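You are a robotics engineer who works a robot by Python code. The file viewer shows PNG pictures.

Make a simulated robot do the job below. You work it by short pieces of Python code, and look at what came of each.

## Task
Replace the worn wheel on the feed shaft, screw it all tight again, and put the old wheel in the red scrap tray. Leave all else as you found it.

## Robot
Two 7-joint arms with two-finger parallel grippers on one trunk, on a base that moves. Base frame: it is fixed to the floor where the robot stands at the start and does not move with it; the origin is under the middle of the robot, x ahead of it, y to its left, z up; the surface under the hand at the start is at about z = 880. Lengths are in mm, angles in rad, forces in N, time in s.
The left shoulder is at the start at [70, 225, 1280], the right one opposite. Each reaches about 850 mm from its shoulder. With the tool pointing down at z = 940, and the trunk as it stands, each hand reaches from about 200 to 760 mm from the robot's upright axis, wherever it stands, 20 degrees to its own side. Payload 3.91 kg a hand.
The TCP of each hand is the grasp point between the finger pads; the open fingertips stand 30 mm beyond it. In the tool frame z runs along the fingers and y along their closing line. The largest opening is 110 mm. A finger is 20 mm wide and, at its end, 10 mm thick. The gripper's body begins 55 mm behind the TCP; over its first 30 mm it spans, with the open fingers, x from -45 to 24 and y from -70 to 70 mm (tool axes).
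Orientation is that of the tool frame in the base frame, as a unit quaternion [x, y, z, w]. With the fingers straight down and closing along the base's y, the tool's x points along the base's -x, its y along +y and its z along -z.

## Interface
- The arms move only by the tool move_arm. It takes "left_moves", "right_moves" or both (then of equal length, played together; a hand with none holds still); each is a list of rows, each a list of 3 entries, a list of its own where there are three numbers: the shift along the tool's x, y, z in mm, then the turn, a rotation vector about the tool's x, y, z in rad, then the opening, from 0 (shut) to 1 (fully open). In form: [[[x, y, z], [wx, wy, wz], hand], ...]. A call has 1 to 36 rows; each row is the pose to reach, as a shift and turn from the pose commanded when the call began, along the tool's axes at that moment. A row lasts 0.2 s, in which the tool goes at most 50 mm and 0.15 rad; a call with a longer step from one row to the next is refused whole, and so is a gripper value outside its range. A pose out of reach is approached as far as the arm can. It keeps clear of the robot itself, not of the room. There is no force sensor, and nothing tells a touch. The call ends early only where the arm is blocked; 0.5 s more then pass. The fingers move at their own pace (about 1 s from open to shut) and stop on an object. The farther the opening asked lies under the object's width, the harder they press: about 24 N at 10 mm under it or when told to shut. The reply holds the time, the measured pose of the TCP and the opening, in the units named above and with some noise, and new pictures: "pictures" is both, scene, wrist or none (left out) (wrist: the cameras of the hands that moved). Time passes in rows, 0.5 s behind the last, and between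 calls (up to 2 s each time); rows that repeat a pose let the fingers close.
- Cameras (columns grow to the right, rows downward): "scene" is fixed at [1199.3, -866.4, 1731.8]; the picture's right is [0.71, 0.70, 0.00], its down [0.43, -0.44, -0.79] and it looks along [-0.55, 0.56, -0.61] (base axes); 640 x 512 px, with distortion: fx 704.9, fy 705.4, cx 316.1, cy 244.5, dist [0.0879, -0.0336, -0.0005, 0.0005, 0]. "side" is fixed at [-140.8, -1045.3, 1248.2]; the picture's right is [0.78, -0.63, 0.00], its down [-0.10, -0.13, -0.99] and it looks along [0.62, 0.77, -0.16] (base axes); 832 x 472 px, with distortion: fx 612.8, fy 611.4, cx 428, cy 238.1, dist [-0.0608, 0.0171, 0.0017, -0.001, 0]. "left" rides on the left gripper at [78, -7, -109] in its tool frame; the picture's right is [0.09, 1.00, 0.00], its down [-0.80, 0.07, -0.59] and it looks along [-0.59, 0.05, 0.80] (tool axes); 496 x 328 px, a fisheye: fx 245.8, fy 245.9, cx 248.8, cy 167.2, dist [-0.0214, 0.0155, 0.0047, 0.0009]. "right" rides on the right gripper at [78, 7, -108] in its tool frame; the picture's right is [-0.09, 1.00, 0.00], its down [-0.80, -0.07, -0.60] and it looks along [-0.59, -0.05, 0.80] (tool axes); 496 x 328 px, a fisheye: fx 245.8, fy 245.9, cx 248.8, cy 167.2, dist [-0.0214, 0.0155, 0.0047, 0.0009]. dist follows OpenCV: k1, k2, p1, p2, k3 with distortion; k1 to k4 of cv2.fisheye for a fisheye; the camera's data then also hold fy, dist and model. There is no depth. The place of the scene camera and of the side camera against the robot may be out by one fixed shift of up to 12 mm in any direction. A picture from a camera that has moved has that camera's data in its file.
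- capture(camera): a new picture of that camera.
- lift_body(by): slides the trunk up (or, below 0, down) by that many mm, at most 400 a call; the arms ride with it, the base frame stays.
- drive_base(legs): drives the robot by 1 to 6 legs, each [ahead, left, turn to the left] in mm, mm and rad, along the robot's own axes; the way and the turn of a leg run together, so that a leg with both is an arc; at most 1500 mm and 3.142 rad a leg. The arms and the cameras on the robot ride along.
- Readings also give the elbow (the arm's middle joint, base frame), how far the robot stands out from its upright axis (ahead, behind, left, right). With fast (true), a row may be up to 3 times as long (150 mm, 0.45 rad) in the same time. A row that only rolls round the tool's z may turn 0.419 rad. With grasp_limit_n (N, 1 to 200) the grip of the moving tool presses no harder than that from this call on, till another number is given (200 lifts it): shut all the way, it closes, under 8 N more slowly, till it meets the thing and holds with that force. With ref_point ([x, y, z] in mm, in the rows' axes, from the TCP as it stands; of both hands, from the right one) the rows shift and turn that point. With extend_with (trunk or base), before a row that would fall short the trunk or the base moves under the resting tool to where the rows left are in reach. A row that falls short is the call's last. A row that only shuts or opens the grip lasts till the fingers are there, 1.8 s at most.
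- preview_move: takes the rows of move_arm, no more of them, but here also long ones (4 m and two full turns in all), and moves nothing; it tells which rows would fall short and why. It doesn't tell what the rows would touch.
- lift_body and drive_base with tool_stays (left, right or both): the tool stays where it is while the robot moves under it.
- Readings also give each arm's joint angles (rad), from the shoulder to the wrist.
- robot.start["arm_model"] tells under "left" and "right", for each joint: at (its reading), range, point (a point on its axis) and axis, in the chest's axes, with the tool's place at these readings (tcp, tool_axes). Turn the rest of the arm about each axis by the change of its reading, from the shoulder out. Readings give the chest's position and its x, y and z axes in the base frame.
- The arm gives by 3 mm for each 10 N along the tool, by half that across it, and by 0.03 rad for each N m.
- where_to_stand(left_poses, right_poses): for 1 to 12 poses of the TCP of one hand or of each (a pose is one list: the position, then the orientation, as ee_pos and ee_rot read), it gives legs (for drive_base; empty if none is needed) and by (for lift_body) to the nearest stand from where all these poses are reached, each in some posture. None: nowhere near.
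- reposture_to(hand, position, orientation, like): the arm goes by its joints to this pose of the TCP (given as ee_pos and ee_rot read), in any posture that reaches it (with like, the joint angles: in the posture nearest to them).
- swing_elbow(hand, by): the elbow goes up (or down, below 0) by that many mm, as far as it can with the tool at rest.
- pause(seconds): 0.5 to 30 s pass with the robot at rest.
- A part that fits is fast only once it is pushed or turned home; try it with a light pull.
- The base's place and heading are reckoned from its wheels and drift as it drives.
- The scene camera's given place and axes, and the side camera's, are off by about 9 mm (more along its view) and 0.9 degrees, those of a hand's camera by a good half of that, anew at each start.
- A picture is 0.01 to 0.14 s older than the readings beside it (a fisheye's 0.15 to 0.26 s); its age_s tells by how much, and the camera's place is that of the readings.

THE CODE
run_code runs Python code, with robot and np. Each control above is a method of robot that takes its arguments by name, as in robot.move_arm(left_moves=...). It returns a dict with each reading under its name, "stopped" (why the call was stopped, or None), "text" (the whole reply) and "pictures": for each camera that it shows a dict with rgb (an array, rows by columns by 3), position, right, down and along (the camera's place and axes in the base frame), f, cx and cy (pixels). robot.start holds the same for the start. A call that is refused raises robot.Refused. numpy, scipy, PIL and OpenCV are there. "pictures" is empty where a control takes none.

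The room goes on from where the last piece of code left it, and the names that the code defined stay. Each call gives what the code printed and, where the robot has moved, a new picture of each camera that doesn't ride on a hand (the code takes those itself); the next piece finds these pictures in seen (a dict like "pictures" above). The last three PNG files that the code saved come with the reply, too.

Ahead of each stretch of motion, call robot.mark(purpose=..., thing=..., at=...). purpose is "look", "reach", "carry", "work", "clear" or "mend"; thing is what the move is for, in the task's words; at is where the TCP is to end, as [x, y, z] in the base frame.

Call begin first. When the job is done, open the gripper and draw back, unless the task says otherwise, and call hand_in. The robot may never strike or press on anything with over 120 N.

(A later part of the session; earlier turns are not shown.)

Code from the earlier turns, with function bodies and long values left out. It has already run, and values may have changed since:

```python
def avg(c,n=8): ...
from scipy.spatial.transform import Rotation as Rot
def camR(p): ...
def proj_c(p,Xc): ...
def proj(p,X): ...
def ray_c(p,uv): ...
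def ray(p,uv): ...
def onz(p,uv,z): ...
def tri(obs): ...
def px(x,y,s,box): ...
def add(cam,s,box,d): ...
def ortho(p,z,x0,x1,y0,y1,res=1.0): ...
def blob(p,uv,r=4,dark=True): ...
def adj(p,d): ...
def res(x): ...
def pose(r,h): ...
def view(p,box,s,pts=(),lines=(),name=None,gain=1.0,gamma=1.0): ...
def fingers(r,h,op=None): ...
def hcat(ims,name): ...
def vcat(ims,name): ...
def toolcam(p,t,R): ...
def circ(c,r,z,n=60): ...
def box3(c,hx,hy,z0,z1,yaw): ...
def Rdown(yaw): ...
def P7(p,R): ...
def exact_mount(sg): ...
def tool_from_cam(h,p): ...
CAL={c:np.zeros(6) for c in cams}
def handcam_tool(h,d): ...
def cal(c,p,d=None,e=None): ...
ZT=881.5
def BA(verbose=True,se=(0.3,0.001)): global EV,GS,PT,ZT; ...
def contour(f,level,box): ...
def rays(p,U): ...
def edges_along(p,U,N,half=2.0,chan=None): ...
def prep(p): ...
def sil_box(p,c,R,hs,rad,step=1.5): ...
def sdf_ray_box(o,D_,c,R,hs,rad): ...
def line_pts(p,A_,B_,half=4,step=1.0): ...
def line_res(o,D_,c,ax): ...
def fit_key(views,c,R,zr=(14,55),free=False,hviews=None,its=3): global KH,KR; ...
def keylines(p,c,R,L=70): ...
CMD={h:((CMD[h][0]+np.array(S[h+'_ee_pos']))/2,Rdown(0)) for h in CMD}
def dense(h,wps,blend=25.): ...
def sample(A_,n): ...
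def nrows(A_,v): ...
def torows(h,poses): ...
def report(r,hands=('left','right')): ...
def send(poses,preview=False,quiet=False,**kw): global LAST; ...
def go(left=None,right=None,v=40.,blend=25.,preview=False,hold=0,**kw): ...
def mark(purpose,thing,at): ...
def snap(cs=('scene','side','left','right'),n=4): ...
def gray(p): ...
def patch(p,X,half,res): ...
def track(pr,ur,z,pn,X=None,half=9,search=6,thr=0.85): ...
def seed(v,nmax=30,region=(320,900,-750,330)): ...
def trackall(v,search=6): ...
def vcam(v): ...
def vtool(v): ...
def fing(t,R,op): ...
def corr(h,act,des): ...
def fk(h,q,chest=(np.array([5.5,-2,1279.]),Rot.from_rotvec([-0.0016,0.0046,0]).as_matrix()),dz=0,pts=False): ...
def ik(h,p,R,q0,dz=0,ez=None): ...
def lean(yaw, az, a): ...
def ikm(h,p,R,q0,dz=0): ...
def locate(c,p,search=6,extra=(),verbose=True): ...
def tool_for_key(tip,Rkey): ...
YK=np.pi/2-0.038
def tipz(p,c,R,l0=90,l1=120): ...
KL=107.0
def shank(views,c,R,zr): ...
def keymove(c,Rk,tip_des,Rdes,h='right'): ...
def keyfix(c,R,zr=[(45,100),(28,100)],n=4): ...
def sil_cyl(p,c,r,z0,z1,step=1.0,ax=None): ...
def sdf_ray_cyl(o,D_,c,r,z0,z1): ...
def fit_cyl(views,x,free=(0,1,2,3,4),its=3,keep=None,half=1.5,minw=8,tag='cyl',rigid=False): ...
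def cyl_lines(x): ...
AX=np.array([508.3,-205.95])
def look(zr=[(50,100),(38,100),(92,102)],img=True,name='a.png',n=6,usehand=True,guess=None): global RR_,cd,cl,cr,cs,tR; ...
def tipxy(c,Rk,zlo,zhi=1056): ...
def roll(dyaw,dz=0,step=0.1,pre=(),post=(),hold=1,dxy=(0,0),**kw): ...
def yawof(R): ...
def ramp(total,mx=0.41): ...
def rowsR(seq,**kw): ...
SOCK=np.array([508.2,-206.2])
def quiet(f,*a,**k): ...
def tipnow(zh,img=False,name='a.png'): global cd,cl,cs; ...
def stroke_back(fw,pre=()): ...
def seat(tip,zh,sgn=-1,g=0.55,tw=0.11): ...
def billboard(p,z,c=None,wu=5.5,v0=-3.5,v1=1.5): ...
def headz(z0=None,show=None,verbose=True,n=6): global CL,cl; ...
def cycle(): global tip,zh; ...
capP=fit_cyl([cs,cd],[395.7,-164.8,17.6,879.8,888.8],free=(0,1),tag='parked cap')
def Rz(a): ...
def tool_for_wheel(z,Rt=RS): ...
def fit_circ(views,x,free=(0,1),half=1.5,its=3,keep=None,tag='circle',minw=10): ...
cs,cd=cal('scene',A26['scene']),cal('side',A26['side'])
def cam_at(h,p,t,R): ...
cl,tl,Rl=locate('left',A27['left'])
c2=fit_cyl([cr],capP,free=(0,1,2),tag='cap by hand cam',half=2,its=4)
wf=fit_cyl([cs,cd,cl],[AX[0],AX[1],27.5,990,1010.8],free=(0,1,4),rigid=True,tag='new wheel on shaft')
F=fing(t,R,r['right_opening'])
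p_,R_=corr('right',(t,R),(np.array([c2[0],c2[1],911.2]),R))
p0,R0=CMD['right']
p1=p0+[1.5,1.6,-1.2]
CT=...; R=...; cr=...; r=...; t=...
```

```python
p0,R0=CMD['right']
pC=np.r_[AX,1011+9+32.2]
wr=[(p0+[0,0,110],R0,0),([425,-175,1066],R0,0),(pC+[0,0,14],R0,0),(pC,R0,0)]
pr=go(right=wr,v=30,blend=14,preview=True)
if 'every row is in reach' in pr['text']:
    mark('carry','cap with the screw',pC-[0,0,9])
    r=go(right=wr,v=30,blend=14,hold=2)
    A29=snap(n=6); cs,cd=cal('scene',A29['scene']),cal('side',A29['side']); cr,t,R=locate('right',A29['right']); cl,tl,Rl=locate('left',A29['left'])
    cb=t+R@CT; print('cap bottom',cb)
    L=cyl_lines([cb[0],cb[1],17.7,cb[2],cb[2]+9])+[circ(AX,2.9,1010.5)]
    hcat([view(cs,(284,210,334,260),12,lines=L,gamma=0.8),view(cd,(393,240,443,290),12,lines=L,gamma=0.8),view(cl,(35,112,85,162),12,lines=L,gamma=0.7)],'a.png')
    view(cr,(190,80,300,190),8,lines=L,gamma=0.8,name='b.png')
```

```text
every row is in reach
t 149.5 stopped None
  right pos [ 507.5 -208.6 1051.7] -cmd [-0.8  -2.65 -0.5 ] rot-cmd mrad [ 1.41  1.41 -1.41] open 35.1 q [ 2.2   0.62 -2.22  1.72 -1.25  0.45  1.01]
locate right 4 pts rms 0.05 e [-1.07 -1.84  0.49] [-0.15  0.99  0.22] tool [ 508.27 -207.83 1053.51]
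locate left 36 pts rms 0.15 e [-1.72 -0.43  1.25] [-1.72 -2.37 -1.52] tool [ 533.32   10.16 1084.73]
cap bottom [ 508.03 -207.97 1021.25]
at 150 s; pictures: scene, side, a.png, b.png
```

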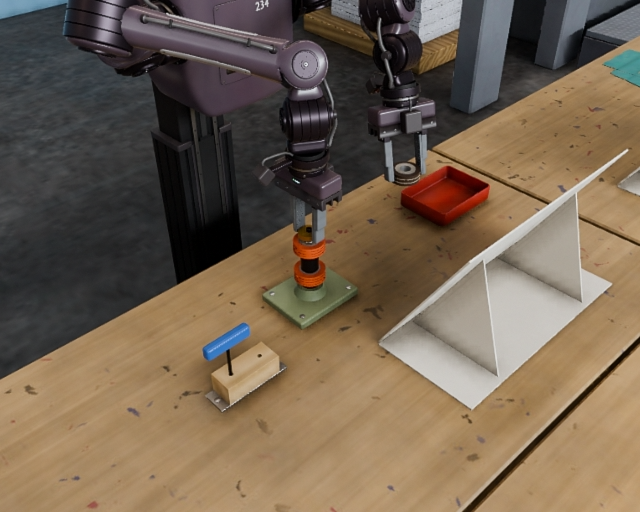

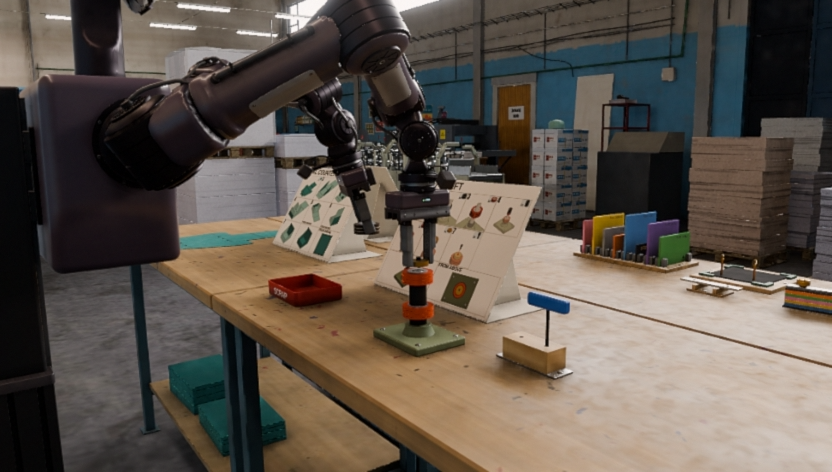

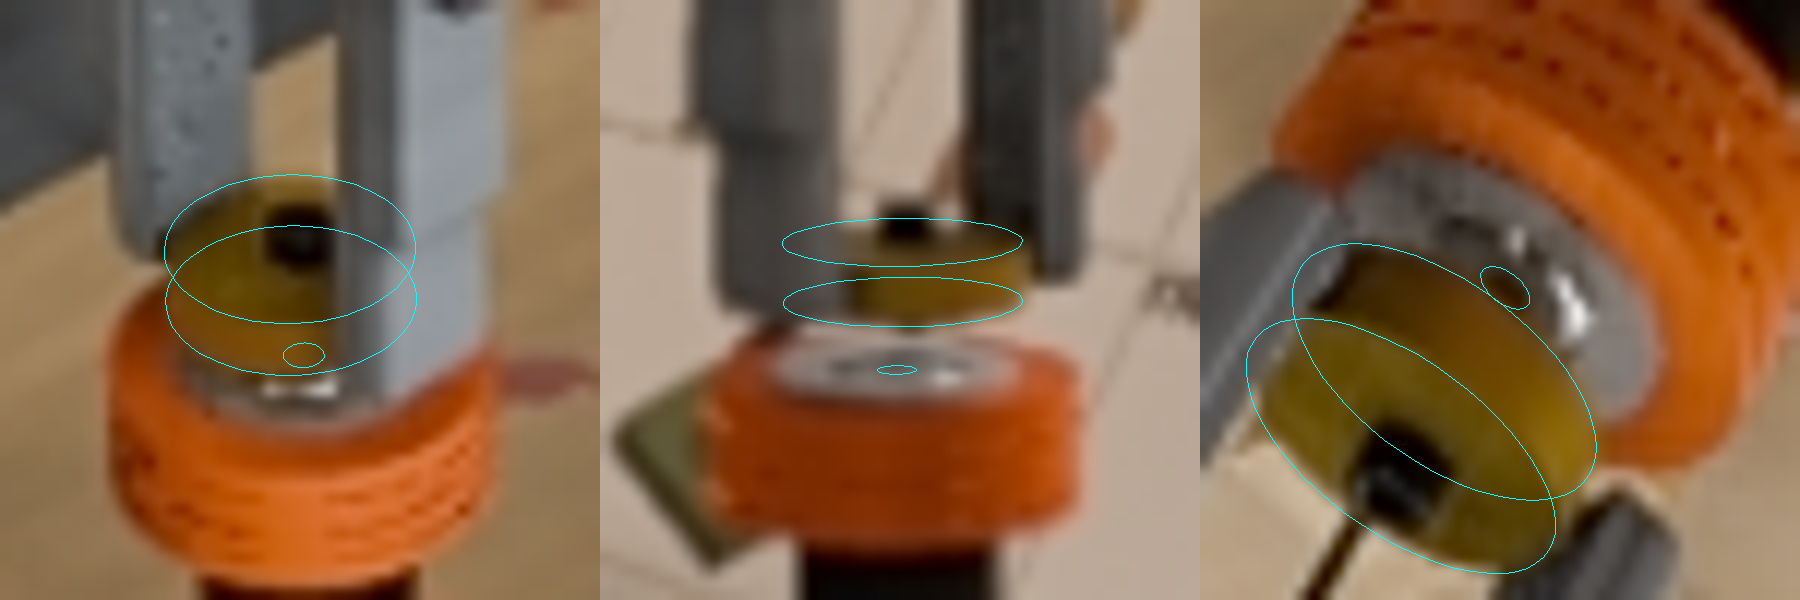

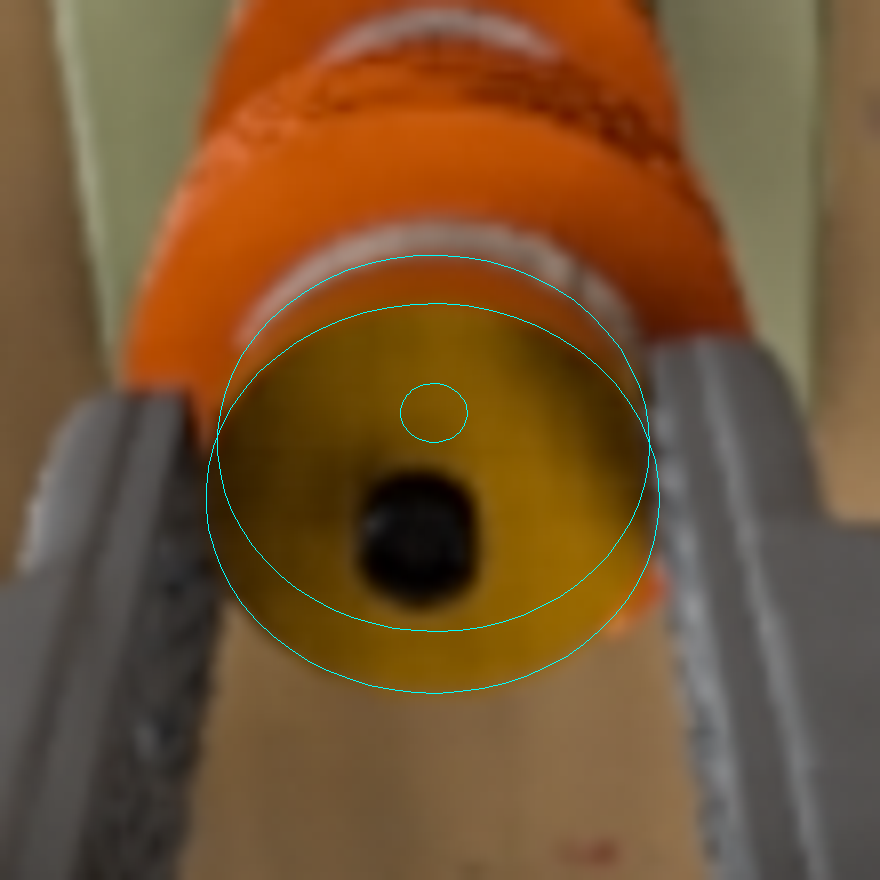

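```python
hd=fit_cyl([cs,cd,cl,cr],[cb[0]+0.9,cb[1]+0.5,4.6,cb[2]+8.5,cb[2]+13.5],free=(0,1,4),rigid=True,half=1.0,its=4,tag='head')
hd2=fit_cyl([cs,cd],hd,free=(0,1,4),rigid=True,half=1.0,its=3,tag='head fixed cams')
cp=fit_cyl([cl,cr],[cb[0],cb[1],17.7,cb[2],cb[2]+9],free=(0,1,4),rigid=True,tag='cap',keep=lambda i,U,Q:np.abs(Q[:,0]-cb[0])<14)
L=cyl_lines(hd)
hcat([view(cs,(298,220,320,242),20,lines=L,gamma=0.7),view(cd,(407,248,429,270),20,lines=L,gamma=0.7),view(cl,(41,140,63,162),20,lines=L,gamma=0.6),view(cr,(228,132,258,162),15,lines=L,gamma=0.6)],'a.png')
```

```text
head [ 509.17 -207.04    4.6  1030.1  1035.1 ] [(19, 0.22, 0.32), (15, -0.33, 0.72), (23, 0.75, 0.75), (52, 0.68, 0.68)]
head fixed cams [ 509.49 -207.45    4.6  1030.27 1035.27] [(19, 0.31, 0.34), (14, -0.06, 0.46)]
cap [ 508.06 -207.82   17.7  1021.04 1030.04] [(43, -0.19, 0.47), (97, 0.79, 0.81)]
at 150 s; pictures: a.png
```

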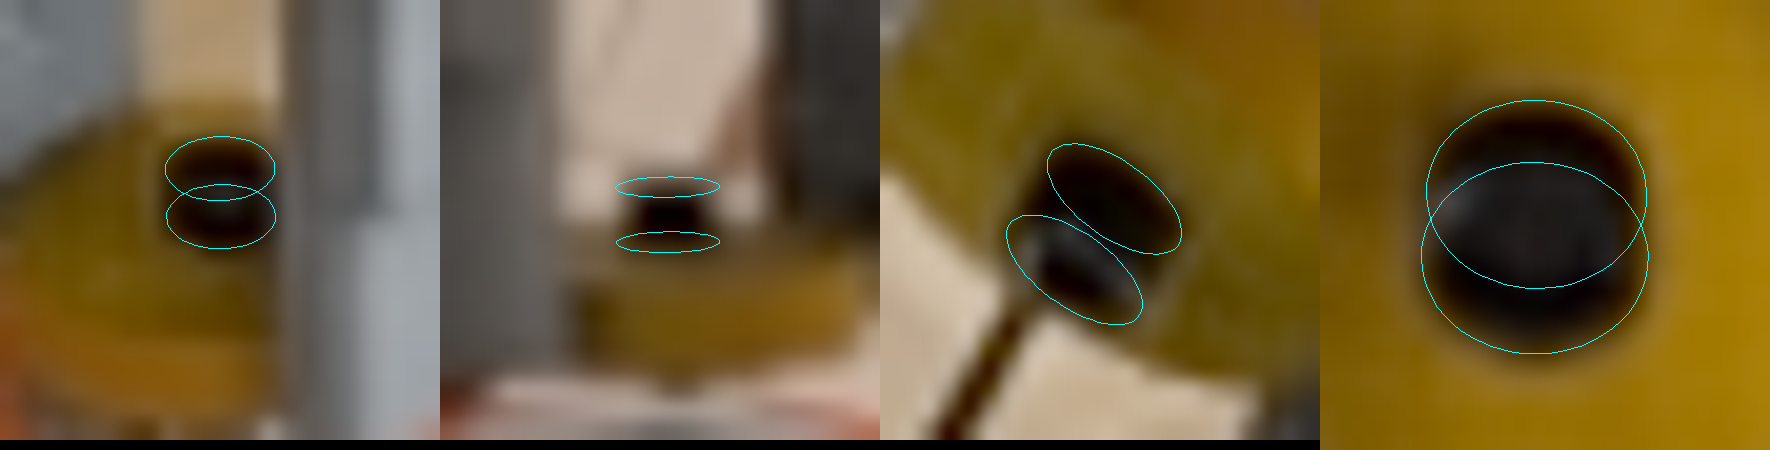

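```python
HOLE=np.array([508.25,-206.1])
def headfit(g,capz=None,name='a.png',r_=4.45):
    global cs,cd,cl,cr,t,R
    A=snap(n=6); cs,cd=cal('scene',A['scene']),cal('side',A['side']); cr,t,R=locate('right',A['right'],verbose=False); cl,_,_=locate('left',A['left'],verbose=False)
    cb=t+R@CT
    cp=fit_cyl([cl,cr],[cb[0],cb[1],17.7,cb[2],cb[2]+9],free=(0,1,4),rigid=True,tag='cap',keep=lambda i,U,Q:np.abs(Q[:,0]-cb[0])<14)
    z=cp[4]+5.1 if g[2] is None else g[2]
    hd=fit_cyl([cs,cd,cl,cr],[cp[0]+g[0],cp[1]+g[1],r_,z-5,z],free=(0,1,4),rigid=True,half=1.0,its=4,tag='head')
    print('head off hole',hd[:2]-HOLE,'cap off hole',cp[:2]-HOLE,'head above cap %.1f'%(hd[3]-cp[4]))
    L=cyl_lines(hd); ims=[]
    for p,s in((cs,15),(cd,15),(cl,15),(cr,10)):
        u=proj(p,np.r_[hd[:2],hd[3]-3])[0].round().astype(int); w=225//s; ims.append(view(p,(u[0]-w,u[1]-w,u[0]+w,u[1]+w),s,lines=L,gamma=0.65))
    hcat(ims,name); return hd,cp
p0,R0=CMD['right']; d=np.array([-0.7,0.5,0])
r=send({'right':[(p0+d+[0,0,-z],R0,0) for z in(1,3,4.2,4.2,4.2)]})
hd,cp=headfit((1.15,0.7,None))
```

```text
t 150.6 stopped None
  right pos [ 507.8 -205.9 1047. ] -cmd [ 0.2  -0.45 -1.  ] rot-cmd mrad [ 1.41  1.41 -1.41] open 35.1 q [ 2.19  0.62 -2.21  1.73 -1.24  0.44  1.02]
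cap [ 506.81 -205.74   17.7  1016.83 1025.83] [(44, -0.42, 0.57), (98, 0.74, 0.74)]
head [ 507.65 -205.11    4.45 1025.76 1030.76] [(19, 0.25, 1.39), (16, -0.59, 0.83), (19, 0.22, 0.55), (38, 0.53, 0.55)]
head off hole [-0.6   0.99] cap off hole [-1.44  0.36] head above cap -0.1
at 151 s; pictures: scene, side, a.png
```

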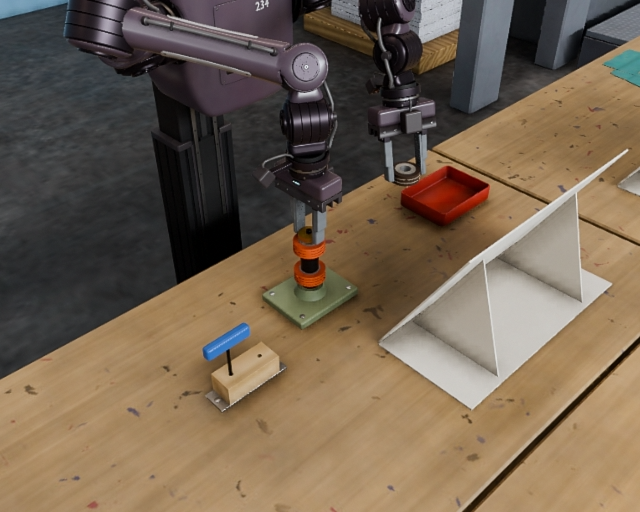

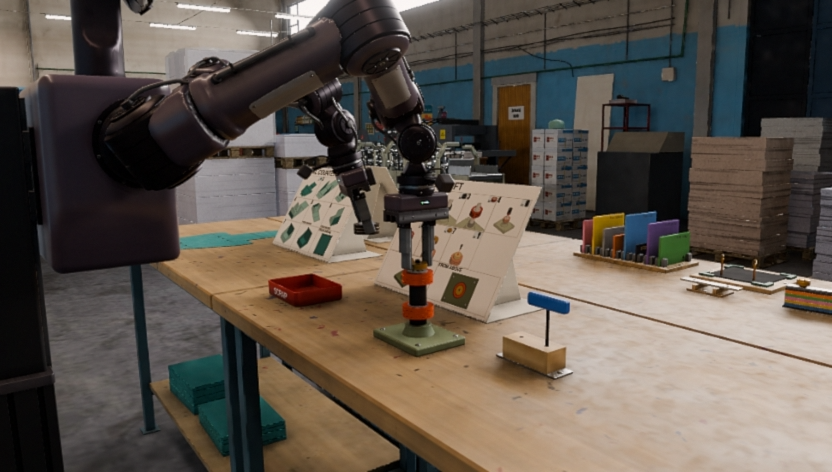

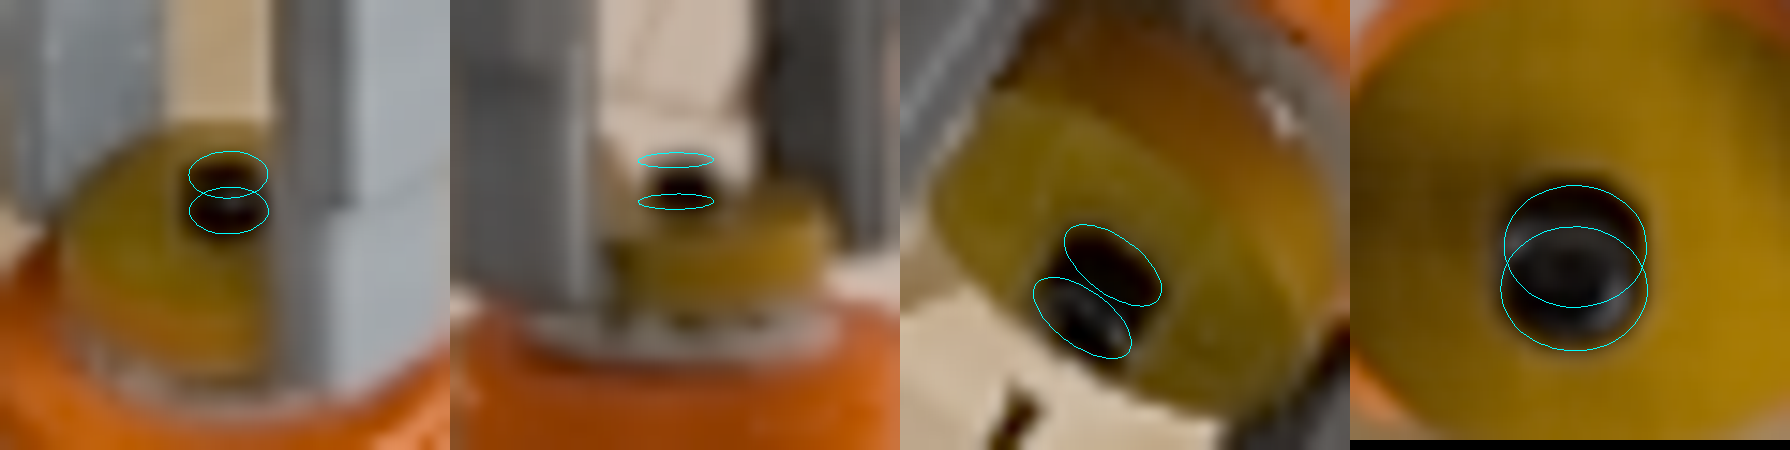

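```python
p0,R0=CMD['right']; d=np.array([0.45,-0.55,0])
r=send({'right':[(p0+d+[0,0,-z],R0,0) for z in(0.3,1.5,3,3.8,3.8,3.8)]})
hd,cp=headfit((0.9,0.6,1029.0))
```

```text
t 151.9 stopped None
  right pos [ 508.6 -205.3 1044. ] -cmd [ 0.55  0.7  -0.2 ] rot-cmd mrad [ 1.41  1.41 -1.41] open 35.1 q [ 2.18  0.62 -2.22  1.72 -1.24  0.44  1.02]
cap [ 508.01 -205.77   17.7  1013.01 1022.01] [(37, 0.03, 0.58), (95, 0.06, 0.3)]
head [ 508.26 -206.25    4.45 1024.55 1029.55] [(17, 1.16, 1.16), (14, -0.55, 0.71), (23, 0.95, 0.95), (41, 0.89, 0.89)]
head off hole [ 0.01 -0.15] cap off hole [-0.24  0.33] head above cap 2.5
at 152 s; pictures: scene, side, a.png
```

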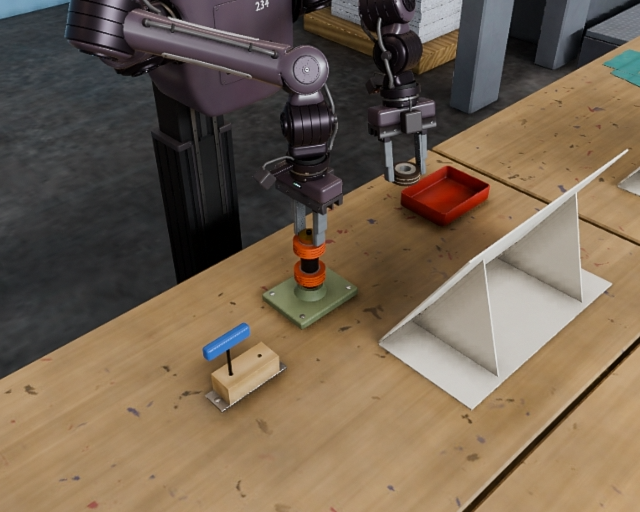

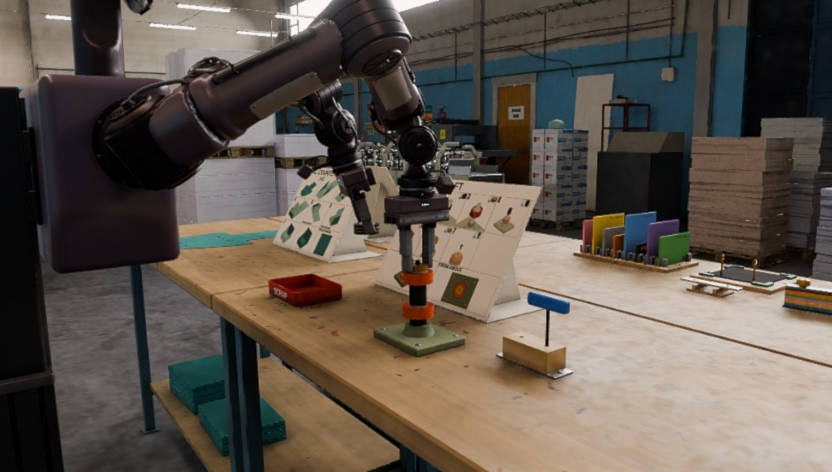

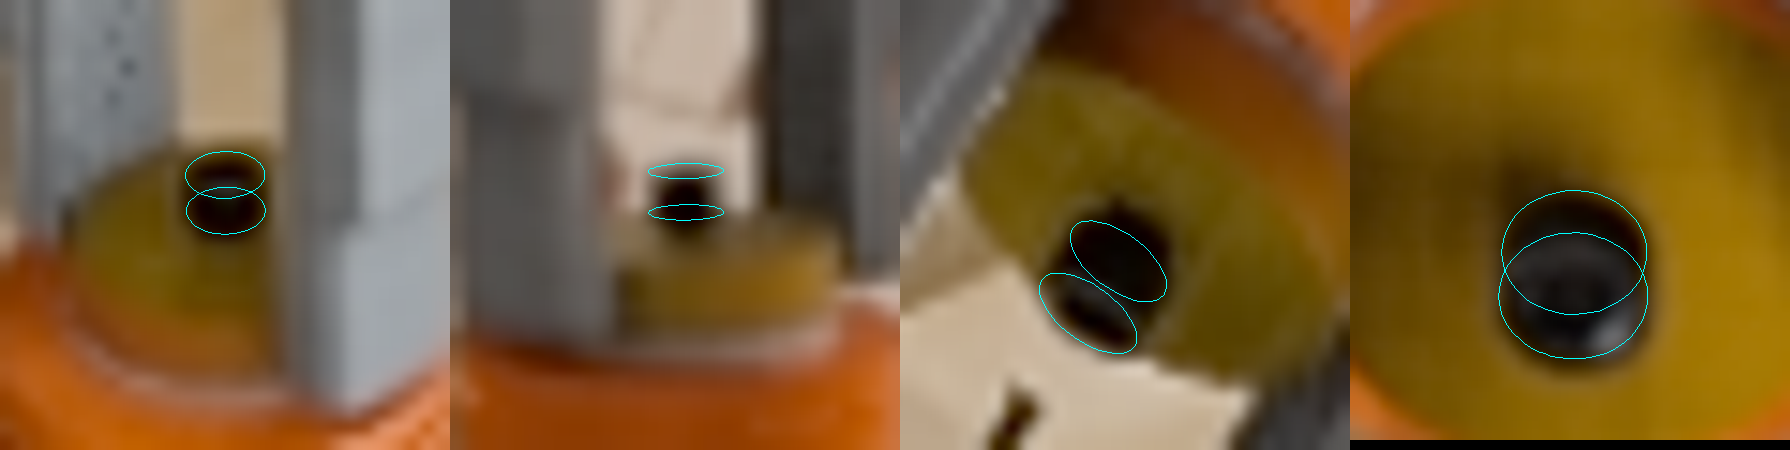

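```python
p0,R0=CMD['right']; d=np.array([0.05,-0.15,0])
r=send({'right':[(p0+d+[0,0,-z],R0,0) for z in(1,2,2.5,2.5,2.5)]})
hd,cp=headfit((0.2,-0.4,1029.3))
if cp[3]<1011.8 and np.linalg.norm(cp[:2]-HOLE)<1.1:
    mark('clear','cap with the screw',CMD['right'][0]+[0,0,45])
    p0,R0=CMD['right']; r=send({'right':[(p0,R0,0.44)]})
```

```text
t 153.0 stopped None
  right pos [ 509.7 -204.  1042.2] -cmd [1.6  2.15 0.5 ] rot-cmd mrad [ 4.24 -1.41 -1.41] open 35.1 q [ 2.18  0.62 -2.22  1.72 -1.23  0.43  1.02]
cap [ 508.08 -205.17   17.7  1011.55 1020.55] [(39, 0.1, 1.02), (97, 0.32, 0.43)]
head [ 507.94 -205.42    4.45 1025.02 1030.02] [(16, -0.34, 1.07), (13, -0.98, 0.98), (24, 0.9, 0.9), (41, 0.96, 0.96)]
head off hole [-0.31  0.68] cap off hole [-0.17  0.93] head above cap 4.5
t 153.8 stopped None
  right pos [ 509.3 -206.6 1041.8] -cmd [ 1.2  -0.45  0.1 ] rot-cmd mrad [ 4.24  1.41 -1.41] open 47.9 q [ 2.18  0.62 -2.22  1.72 -1.23  0.43  1.02]
at 154 s; pictures: scene, side, a.png
```

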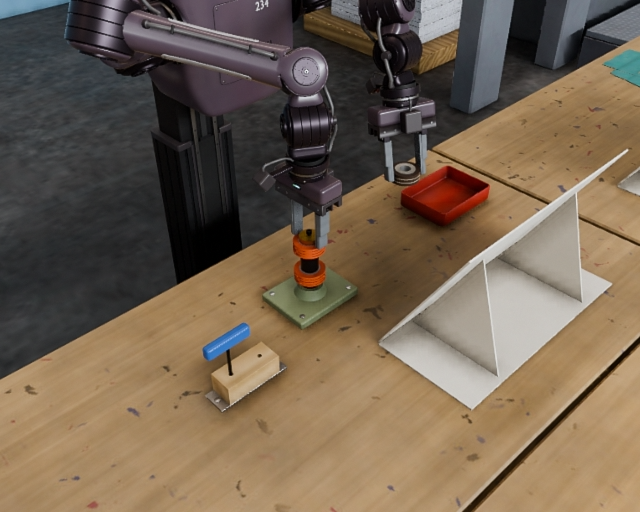

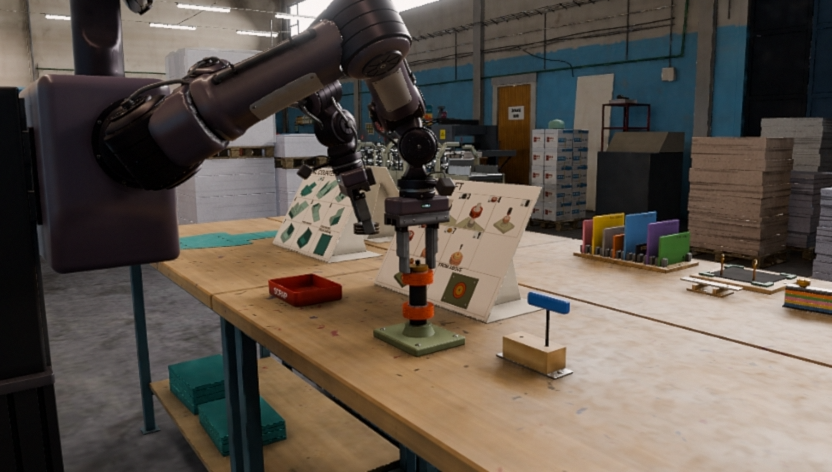

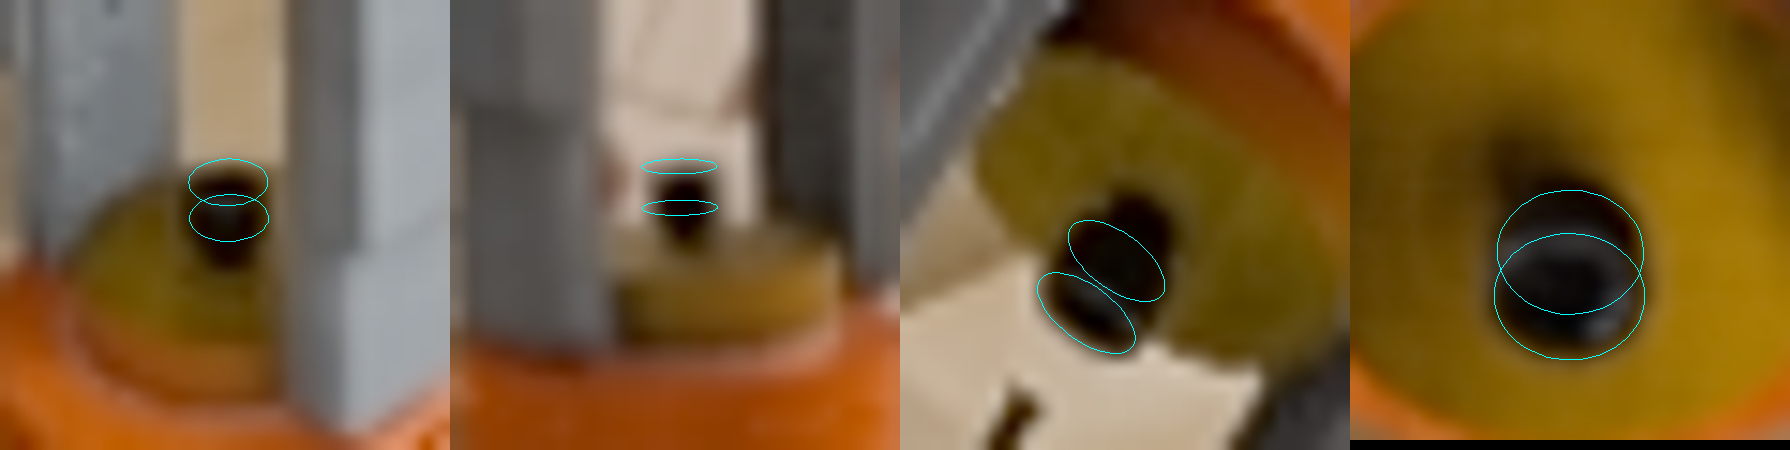

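```python
A30=snap(n=6); cs,cd=cal('scene',A30['scene']),cal('side',A30['side']); cl,_,_=locate('left',A30['left'],verbose=False)
ax=np.array([0.0,0.035,-1]); ax/=np.linalg.norm(ax)
kR=Rot.from_rotvec(np.cross([0,0,-1],ax)).as_matrix()@Rdown(YK); kc=np.array([579.5,-450,990.5])
kc,kR=fit_key([cs,cd],kc,kR,zr=[(20,62),(14,62)],its=5); print('tip',kc+kR[:,2]*KL,'at rim',kc+kR[:,2]*71.4)
hcat([view(cs,(195,310,265,390),8,lines=keylines(cs,kc,kR)),view(cd,(515,280,585,360),8,lines=keylines(cd,kc,kR))],'a.png')
```

```text
key c [ 579.22 -446.9   990.54] axis [-0.0062, -0.0001, -1.0] xdir [-0.0327, -0.9995, 0.0003] [39.45  7.75 10.8 ] 4.935632908082981 [(85, 0.36, 0.47), (19, -0.23, 0.47), (47, -0.34, 0.42), (29, -0.07, 0.29)]
shank width mm [5.04, 4.58]
tip [ 578.55 -446.9   883.54] at rim [ 578.77 -446.9   919.14]
at 154 s; pictures: a.png
```

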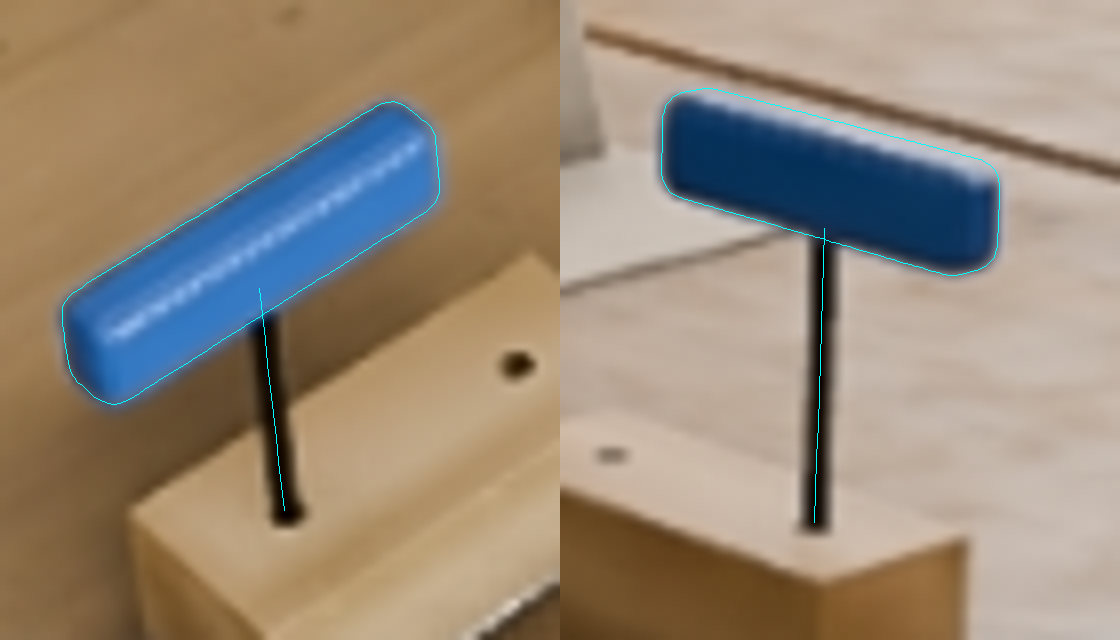

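```python
p0,R0=CMD['right']; kg=np.array([579.0,-446.7,986.8]); RKg=Rdown(np.pi/2-0.036)
wr=[(p0+[0,0,45],R0,0.44),([572,-425,1075],RKg,0.33),(kg+[0,0,52],RKg,0.3),(kg,RKg,0.27)]
pr=go(right=wr,v=34,blend=14,preview=True)
if 'every row is in reach' in pr['text']:
    mark('reach','hex key',kg)
    r=go(right=wr,v=34,blend=14,hold=3)
    A31=snap(n=6); cs,cd=cal('scene',A31['scene']),cal('side',A31['side']); cr,t,R=locate('right',A31['right']); cl,_,_=locate('left',A31['left'],verbose=False)
    c6,R6=fit_key([cs,cd,cr],kc,kR,zr=[(50,62),(35,64),None],its=3); print('tip',c6+R6[:,2]*KL)
    print('key in tool',R.T@(c6-t),Rot.from_matrix(R.T@R6).as_rotvec()*1000)
    cp=fit_cyl([cs,cd,cl],[AX[0],AX[1],17.9,1011.3,1020.3],free=(0,1,4),rigid=True,tag='cap')
    hd=fit_cyl([cs,cd,cl],[AX[0],AX[1],4.6,1024.2,1029.2],free=(0,1,4),rigid=True,half=1.0,its=4,tag='head'); headz()
    L=cyl_lines(hd)
    hcat([view(cs,(288,218,332,262),13,lines=L,gamma=0.7),view(cd,(396,250,440,294),13,lines=L,gamma=0.7),view(cl,(36,120,80,164),13,lines=L,gamma=0.6)],'a.png')
```

```text
every row is in reach
t 157.9 stopped None
  right pos [ 579.2 -446.4  987.3] -cmd [0.2 0.3 0.5] rot-cmd mrad [-0.   -0.   -0.77] open 30.2 q [ 1.95  0.76 -2.34  1.03 -1.26  0.49  0.28]
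locate right 12 pts rms 0.06 e [ 0.15 -0.55  0.  ] [0.47 0.62 0.09] tool [ 578.88 -446.67  987.15]
key c [ 579.16 -446.57  990.24] axis [-0.0055, -0.0073, -1.0] xdir [-0.0337, -0.9994, 0.0074] [39.45  7.75 10.8 ] 4.935632908082981 [(54, 0.14, 0.42), (5, 0.15, 0.5), (48, 0.24, 0.94), (17, -0.23, 0.5), (166, -0.23, 0.66)]
shank width mm [4.97, 4.53]
tip [ 578.57 -447.35  883.24]
key in tool [-0.12 -0.27 -3.09] [-4.41  9.76 -4.02]
cap [ 508.12 -205.55   17.9  1011.07 1020.07] [(62, -0.15, 0.41), (50, -0.35, 0.58), (83, 0.65, 1.22)]
head [ 508.19 -206.38    4.6  1024.41 1029.41] [(17, 0.58, 0.58), (16, -0.99, 1.2), (24, 0.3, 0.42)]
  head z (left, scene) [(1029.2, 0.74), (1029.0, 0.98)]
at 158 s; pictures: scene, side, a.png
```

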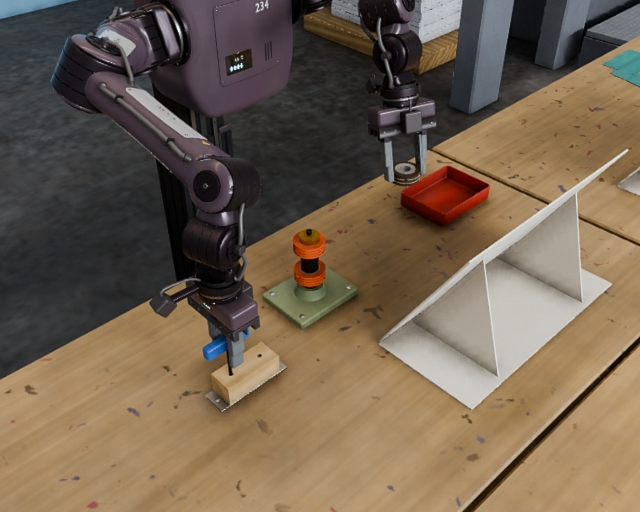

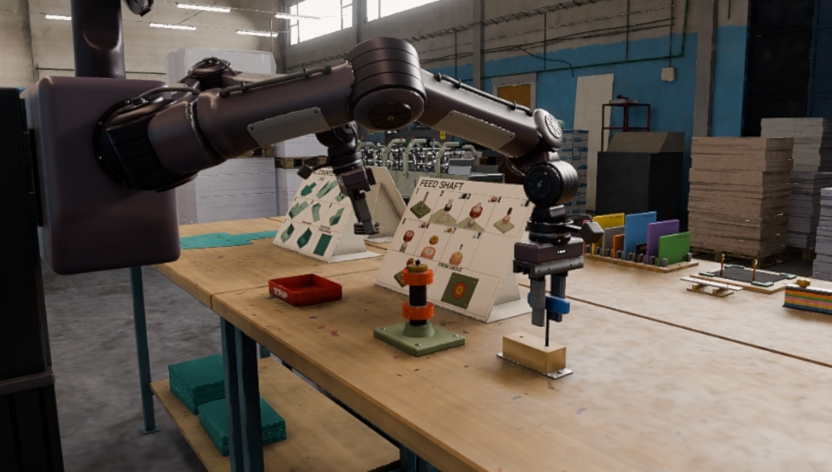

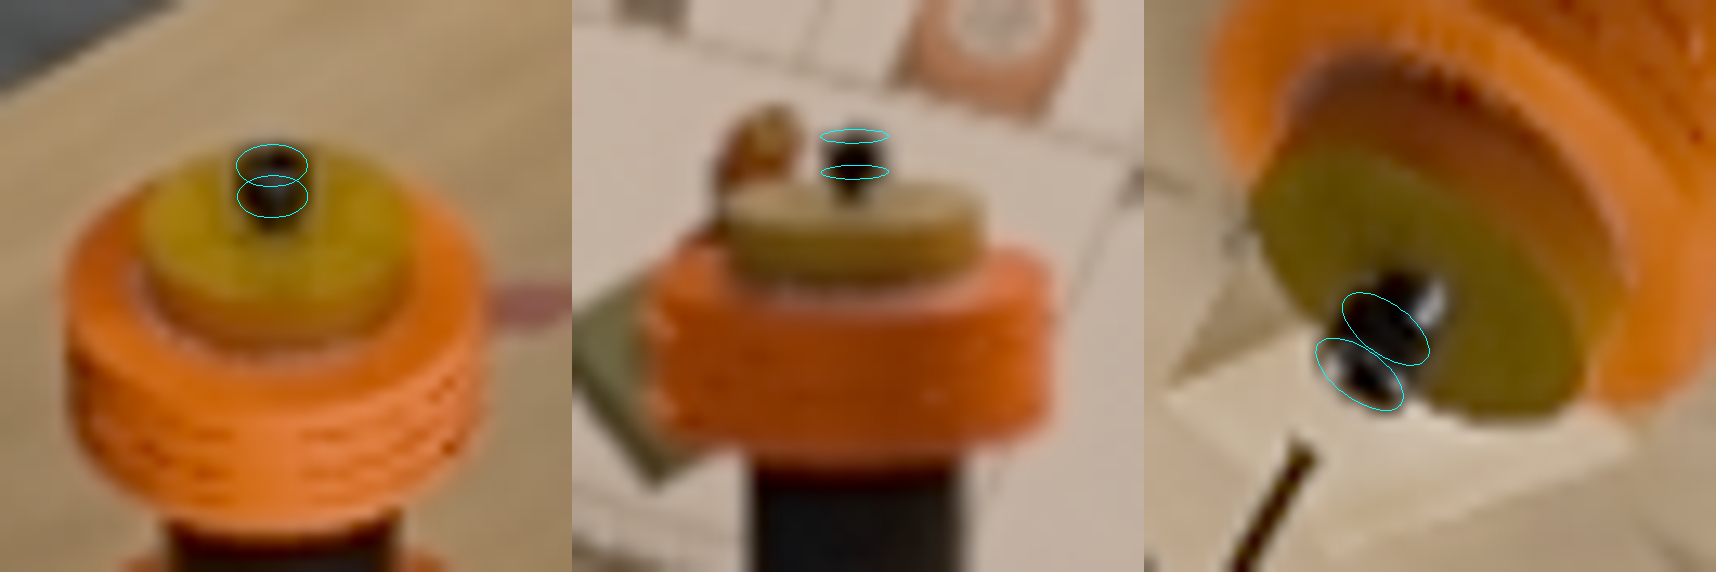

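```python
p0,R0=CMD['right']; KEYHOME=(p0.copy(),R0.copy())
r=send({'right':[(p0,R0,0.0),(p0,R0,0.0)]})
mark('carry','hex key to the screw',[508.3,-206,1128])
r=send({'right':[(p0+[0,0,z],R0,0) for z in(1.5,5,10,16,23,31,39,46,50,51,51,51)]})
A32=snap(); cs,cd=cal('scene',A32['scene']),cal('side',A32['side']); cr,t,R=locate('right',A32['right'])
c6,R6=fit_key([cs,cd,cr],t+R@[0,-0.3,-3.1],R,zr=[(55,100),(38,100),None],its=4); print('tip',c6+R6[:,2]*KL)
CK=R.T@(c6-t); RK=R.T@R6
print('key in tool',CK,Rot.from_matrix(RK).as_rotvec()*1000,'tip in tool',R.T@(c6+R6[:,2]*KL-t))
hcat([view(cs,(195,290,265,395),8,lines=keylines(cs,c6,R6,KL)),view(cd,(515,255,585,360),8,lines=keylines(cd,c6,R6,KL)),view(cr,(180,60,310,215),5.4,lines=keylines(cr,c6,R6,KL),gamma=0.7)],'a.png')
```

```text
t 159.1 stopped None
  right pos [ 579.2 -446.5  987. ] -cmd [0.2 0.2 0.2] rot-cmd mrad [ 1.44  1.39 -0.77] open 15.5 q [ 1.95  0.76 -2.34  1.03 -1.26  0.49  0.28]
t 161.6 stopped None
  right pos [ 577.9 -448.  1038.2] -cmd [-1.1 -1.3  0.4] rot-cmd mrad [ 1.44  1.39 -0.77] open 15.5 q [ 2.04  0.74 -2.35  1.01 -1.37  0.52  0.23]
locate right 15 pts rms 0.10 e [-0.3   0.35  0.19] [ 1.43 -0.17 -1.75] tool [ 578.02 -446.5  1039.17]
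key c [ 578.47 -446.96 1041.6 ] axis [-0.0016, -0.0036, -1.0] xdir [-0.0472, -0.9989, 0.0037] [39.45  7.75 10.8 ] 4.935632908082981 [(66, -0.14, 0.76), (21, -0.22, 0.69), (49, 0.02, 0.46), (38, -0.01, 0.46), (143, -0.01, 0.88)]
shank width mm [4.76, 4.51]
tip [ 578.3  -447.34  934.6 ]
key in tool [ 0.44 -0.46 -2.43] [-0.38  7.47  9.05] tip in tool [  1.23  -0.42 104.56]
at 162 s; pictures: scene, side, a.png
```

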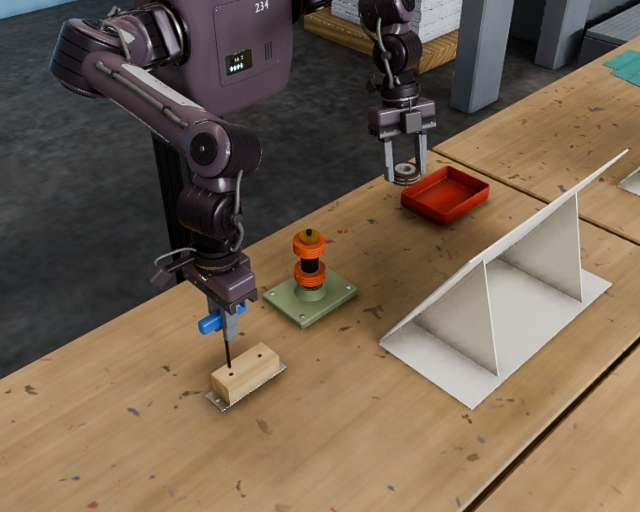

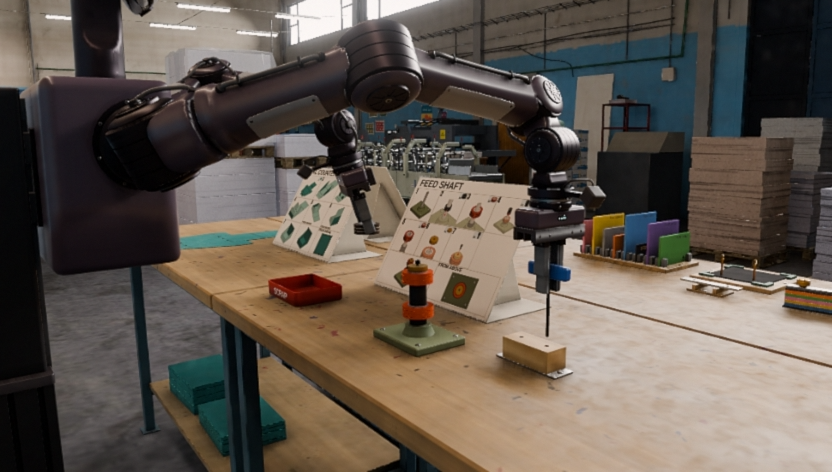

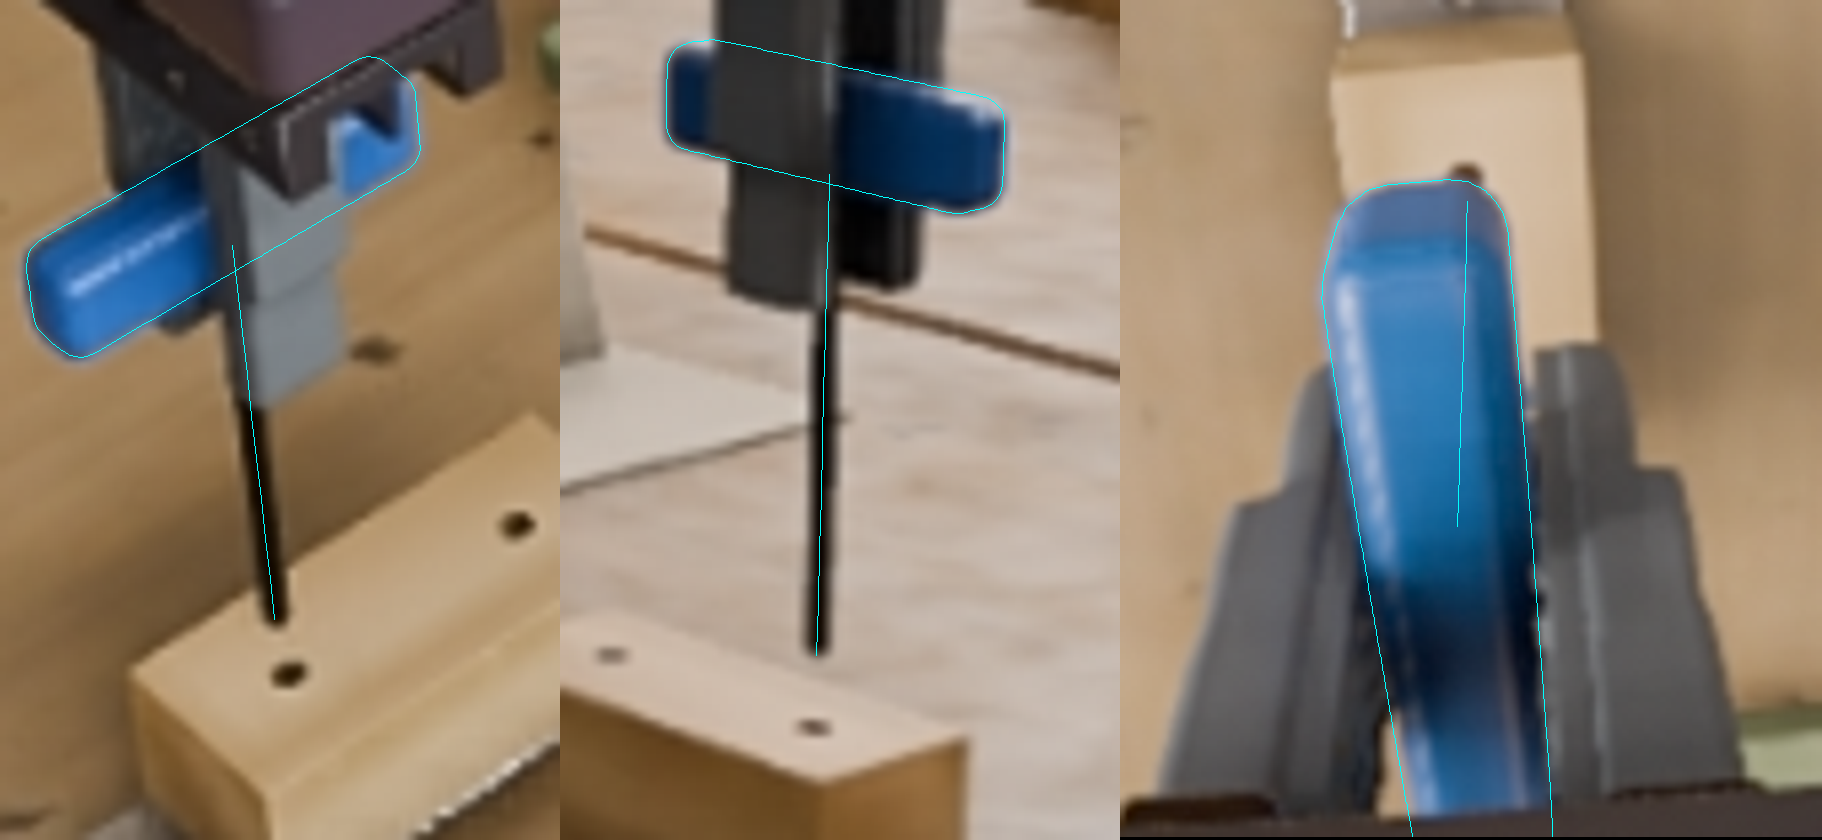

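```python
TIPT=CK+RK[:,2]*KL; YS=5.25
pk=np.r_[SOCK,1029.1+6]-Rdown(YS)@TIPT; print(pk)
wr=[([572,-420,1100],Rdown(2.4),0),([548,-335,1142],Rdown(3.5),0),([520,-240,1152],Rdown(4.7),0),(pk+[0,0,10],Rdown(YS-0.03),0),(pk,Rdown(YS),0)]
pr=go(right=wr,v=42,blend=14,preview=True)
if 'every row is in reach' in pr['text']:
    r=go(right=wr,v=42,blend=14,hold=3); print([l for l in r['text'].split('\n') if 'allow' in l])
    cl,_,_=locate('left',avg('left',4),verbose=False); CL=cl
    c6,R6=look(zr=[(72,100),(38,100)],img=False)
    zh=1029.1; tip=tipnow(zh)
    def three(name='a.png',L=()):
        A=snap(('scene','side','left'),5); p1,p2=cal('scene',A['scene']),cal('side',A['side']); p3,_,_=locate('left',A['left'],verbose=False)
        hcat([view(p1,(289,200,329,255),13,gamma=0.7,lines=L),view(p2,(398,230,438,285),13,gamma=0.7,lines=L),view(p3,(36,120,76,175),13,gamma=0.6,lines=L)],name)
    three()
```

```text
[ 509.19 -207.05 1139.66]
every row is in reach
t 168.9 stopped None
  right pos [ 508.6 -206.7 1141.3] -cmd [-0.59  0.35  1.64] rot-cmd mrad [ 1.97  3.48 -4.12] open 15.5 q [ 2.5   0.48 -2.42  1.69 -1.17  0.75 -2.67]
["right joints allow a turn about the tool's z of: [5.76, -0.349]"]
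locate right 10 pts rms 0.20 e [-1.61  0.9  -0.2 ] [-0.4  -0.19  0.05] tool [ 508.32 -206.83 1140.72]
key c [ 508.31 -206.48 1142.84] axis [-0.0142, -0.0071, -0.9999] xdir [-0.5069, 0.862, 0.0011] [39.45  7.75 10.8 ] 4.935632908082981 [(53, 0.14, 1.41), (13, -0.01, 0.21), (51, -0.28, 0.53), (34, 0.24, 0.31), (128, 0.57, 1.05)]
shank width mm [4.94, 4.28]
  tip [ 506.8  -207.24 1035.86] off axis [-1.5  -1.29] key in tool [ 0.31  0.16 -2.13] [13.04 -1.08  1.88]
  tip off socket [-1.31 -0.81] z 1035.92 depth -6.82 key yaw-cmd 0.015 cmd [ 509.19 -207.05 1139.66] read-cmd [-0.59  0.35  1.64] open 15.5
at 169 s; pictures: scene, side, a.png
```

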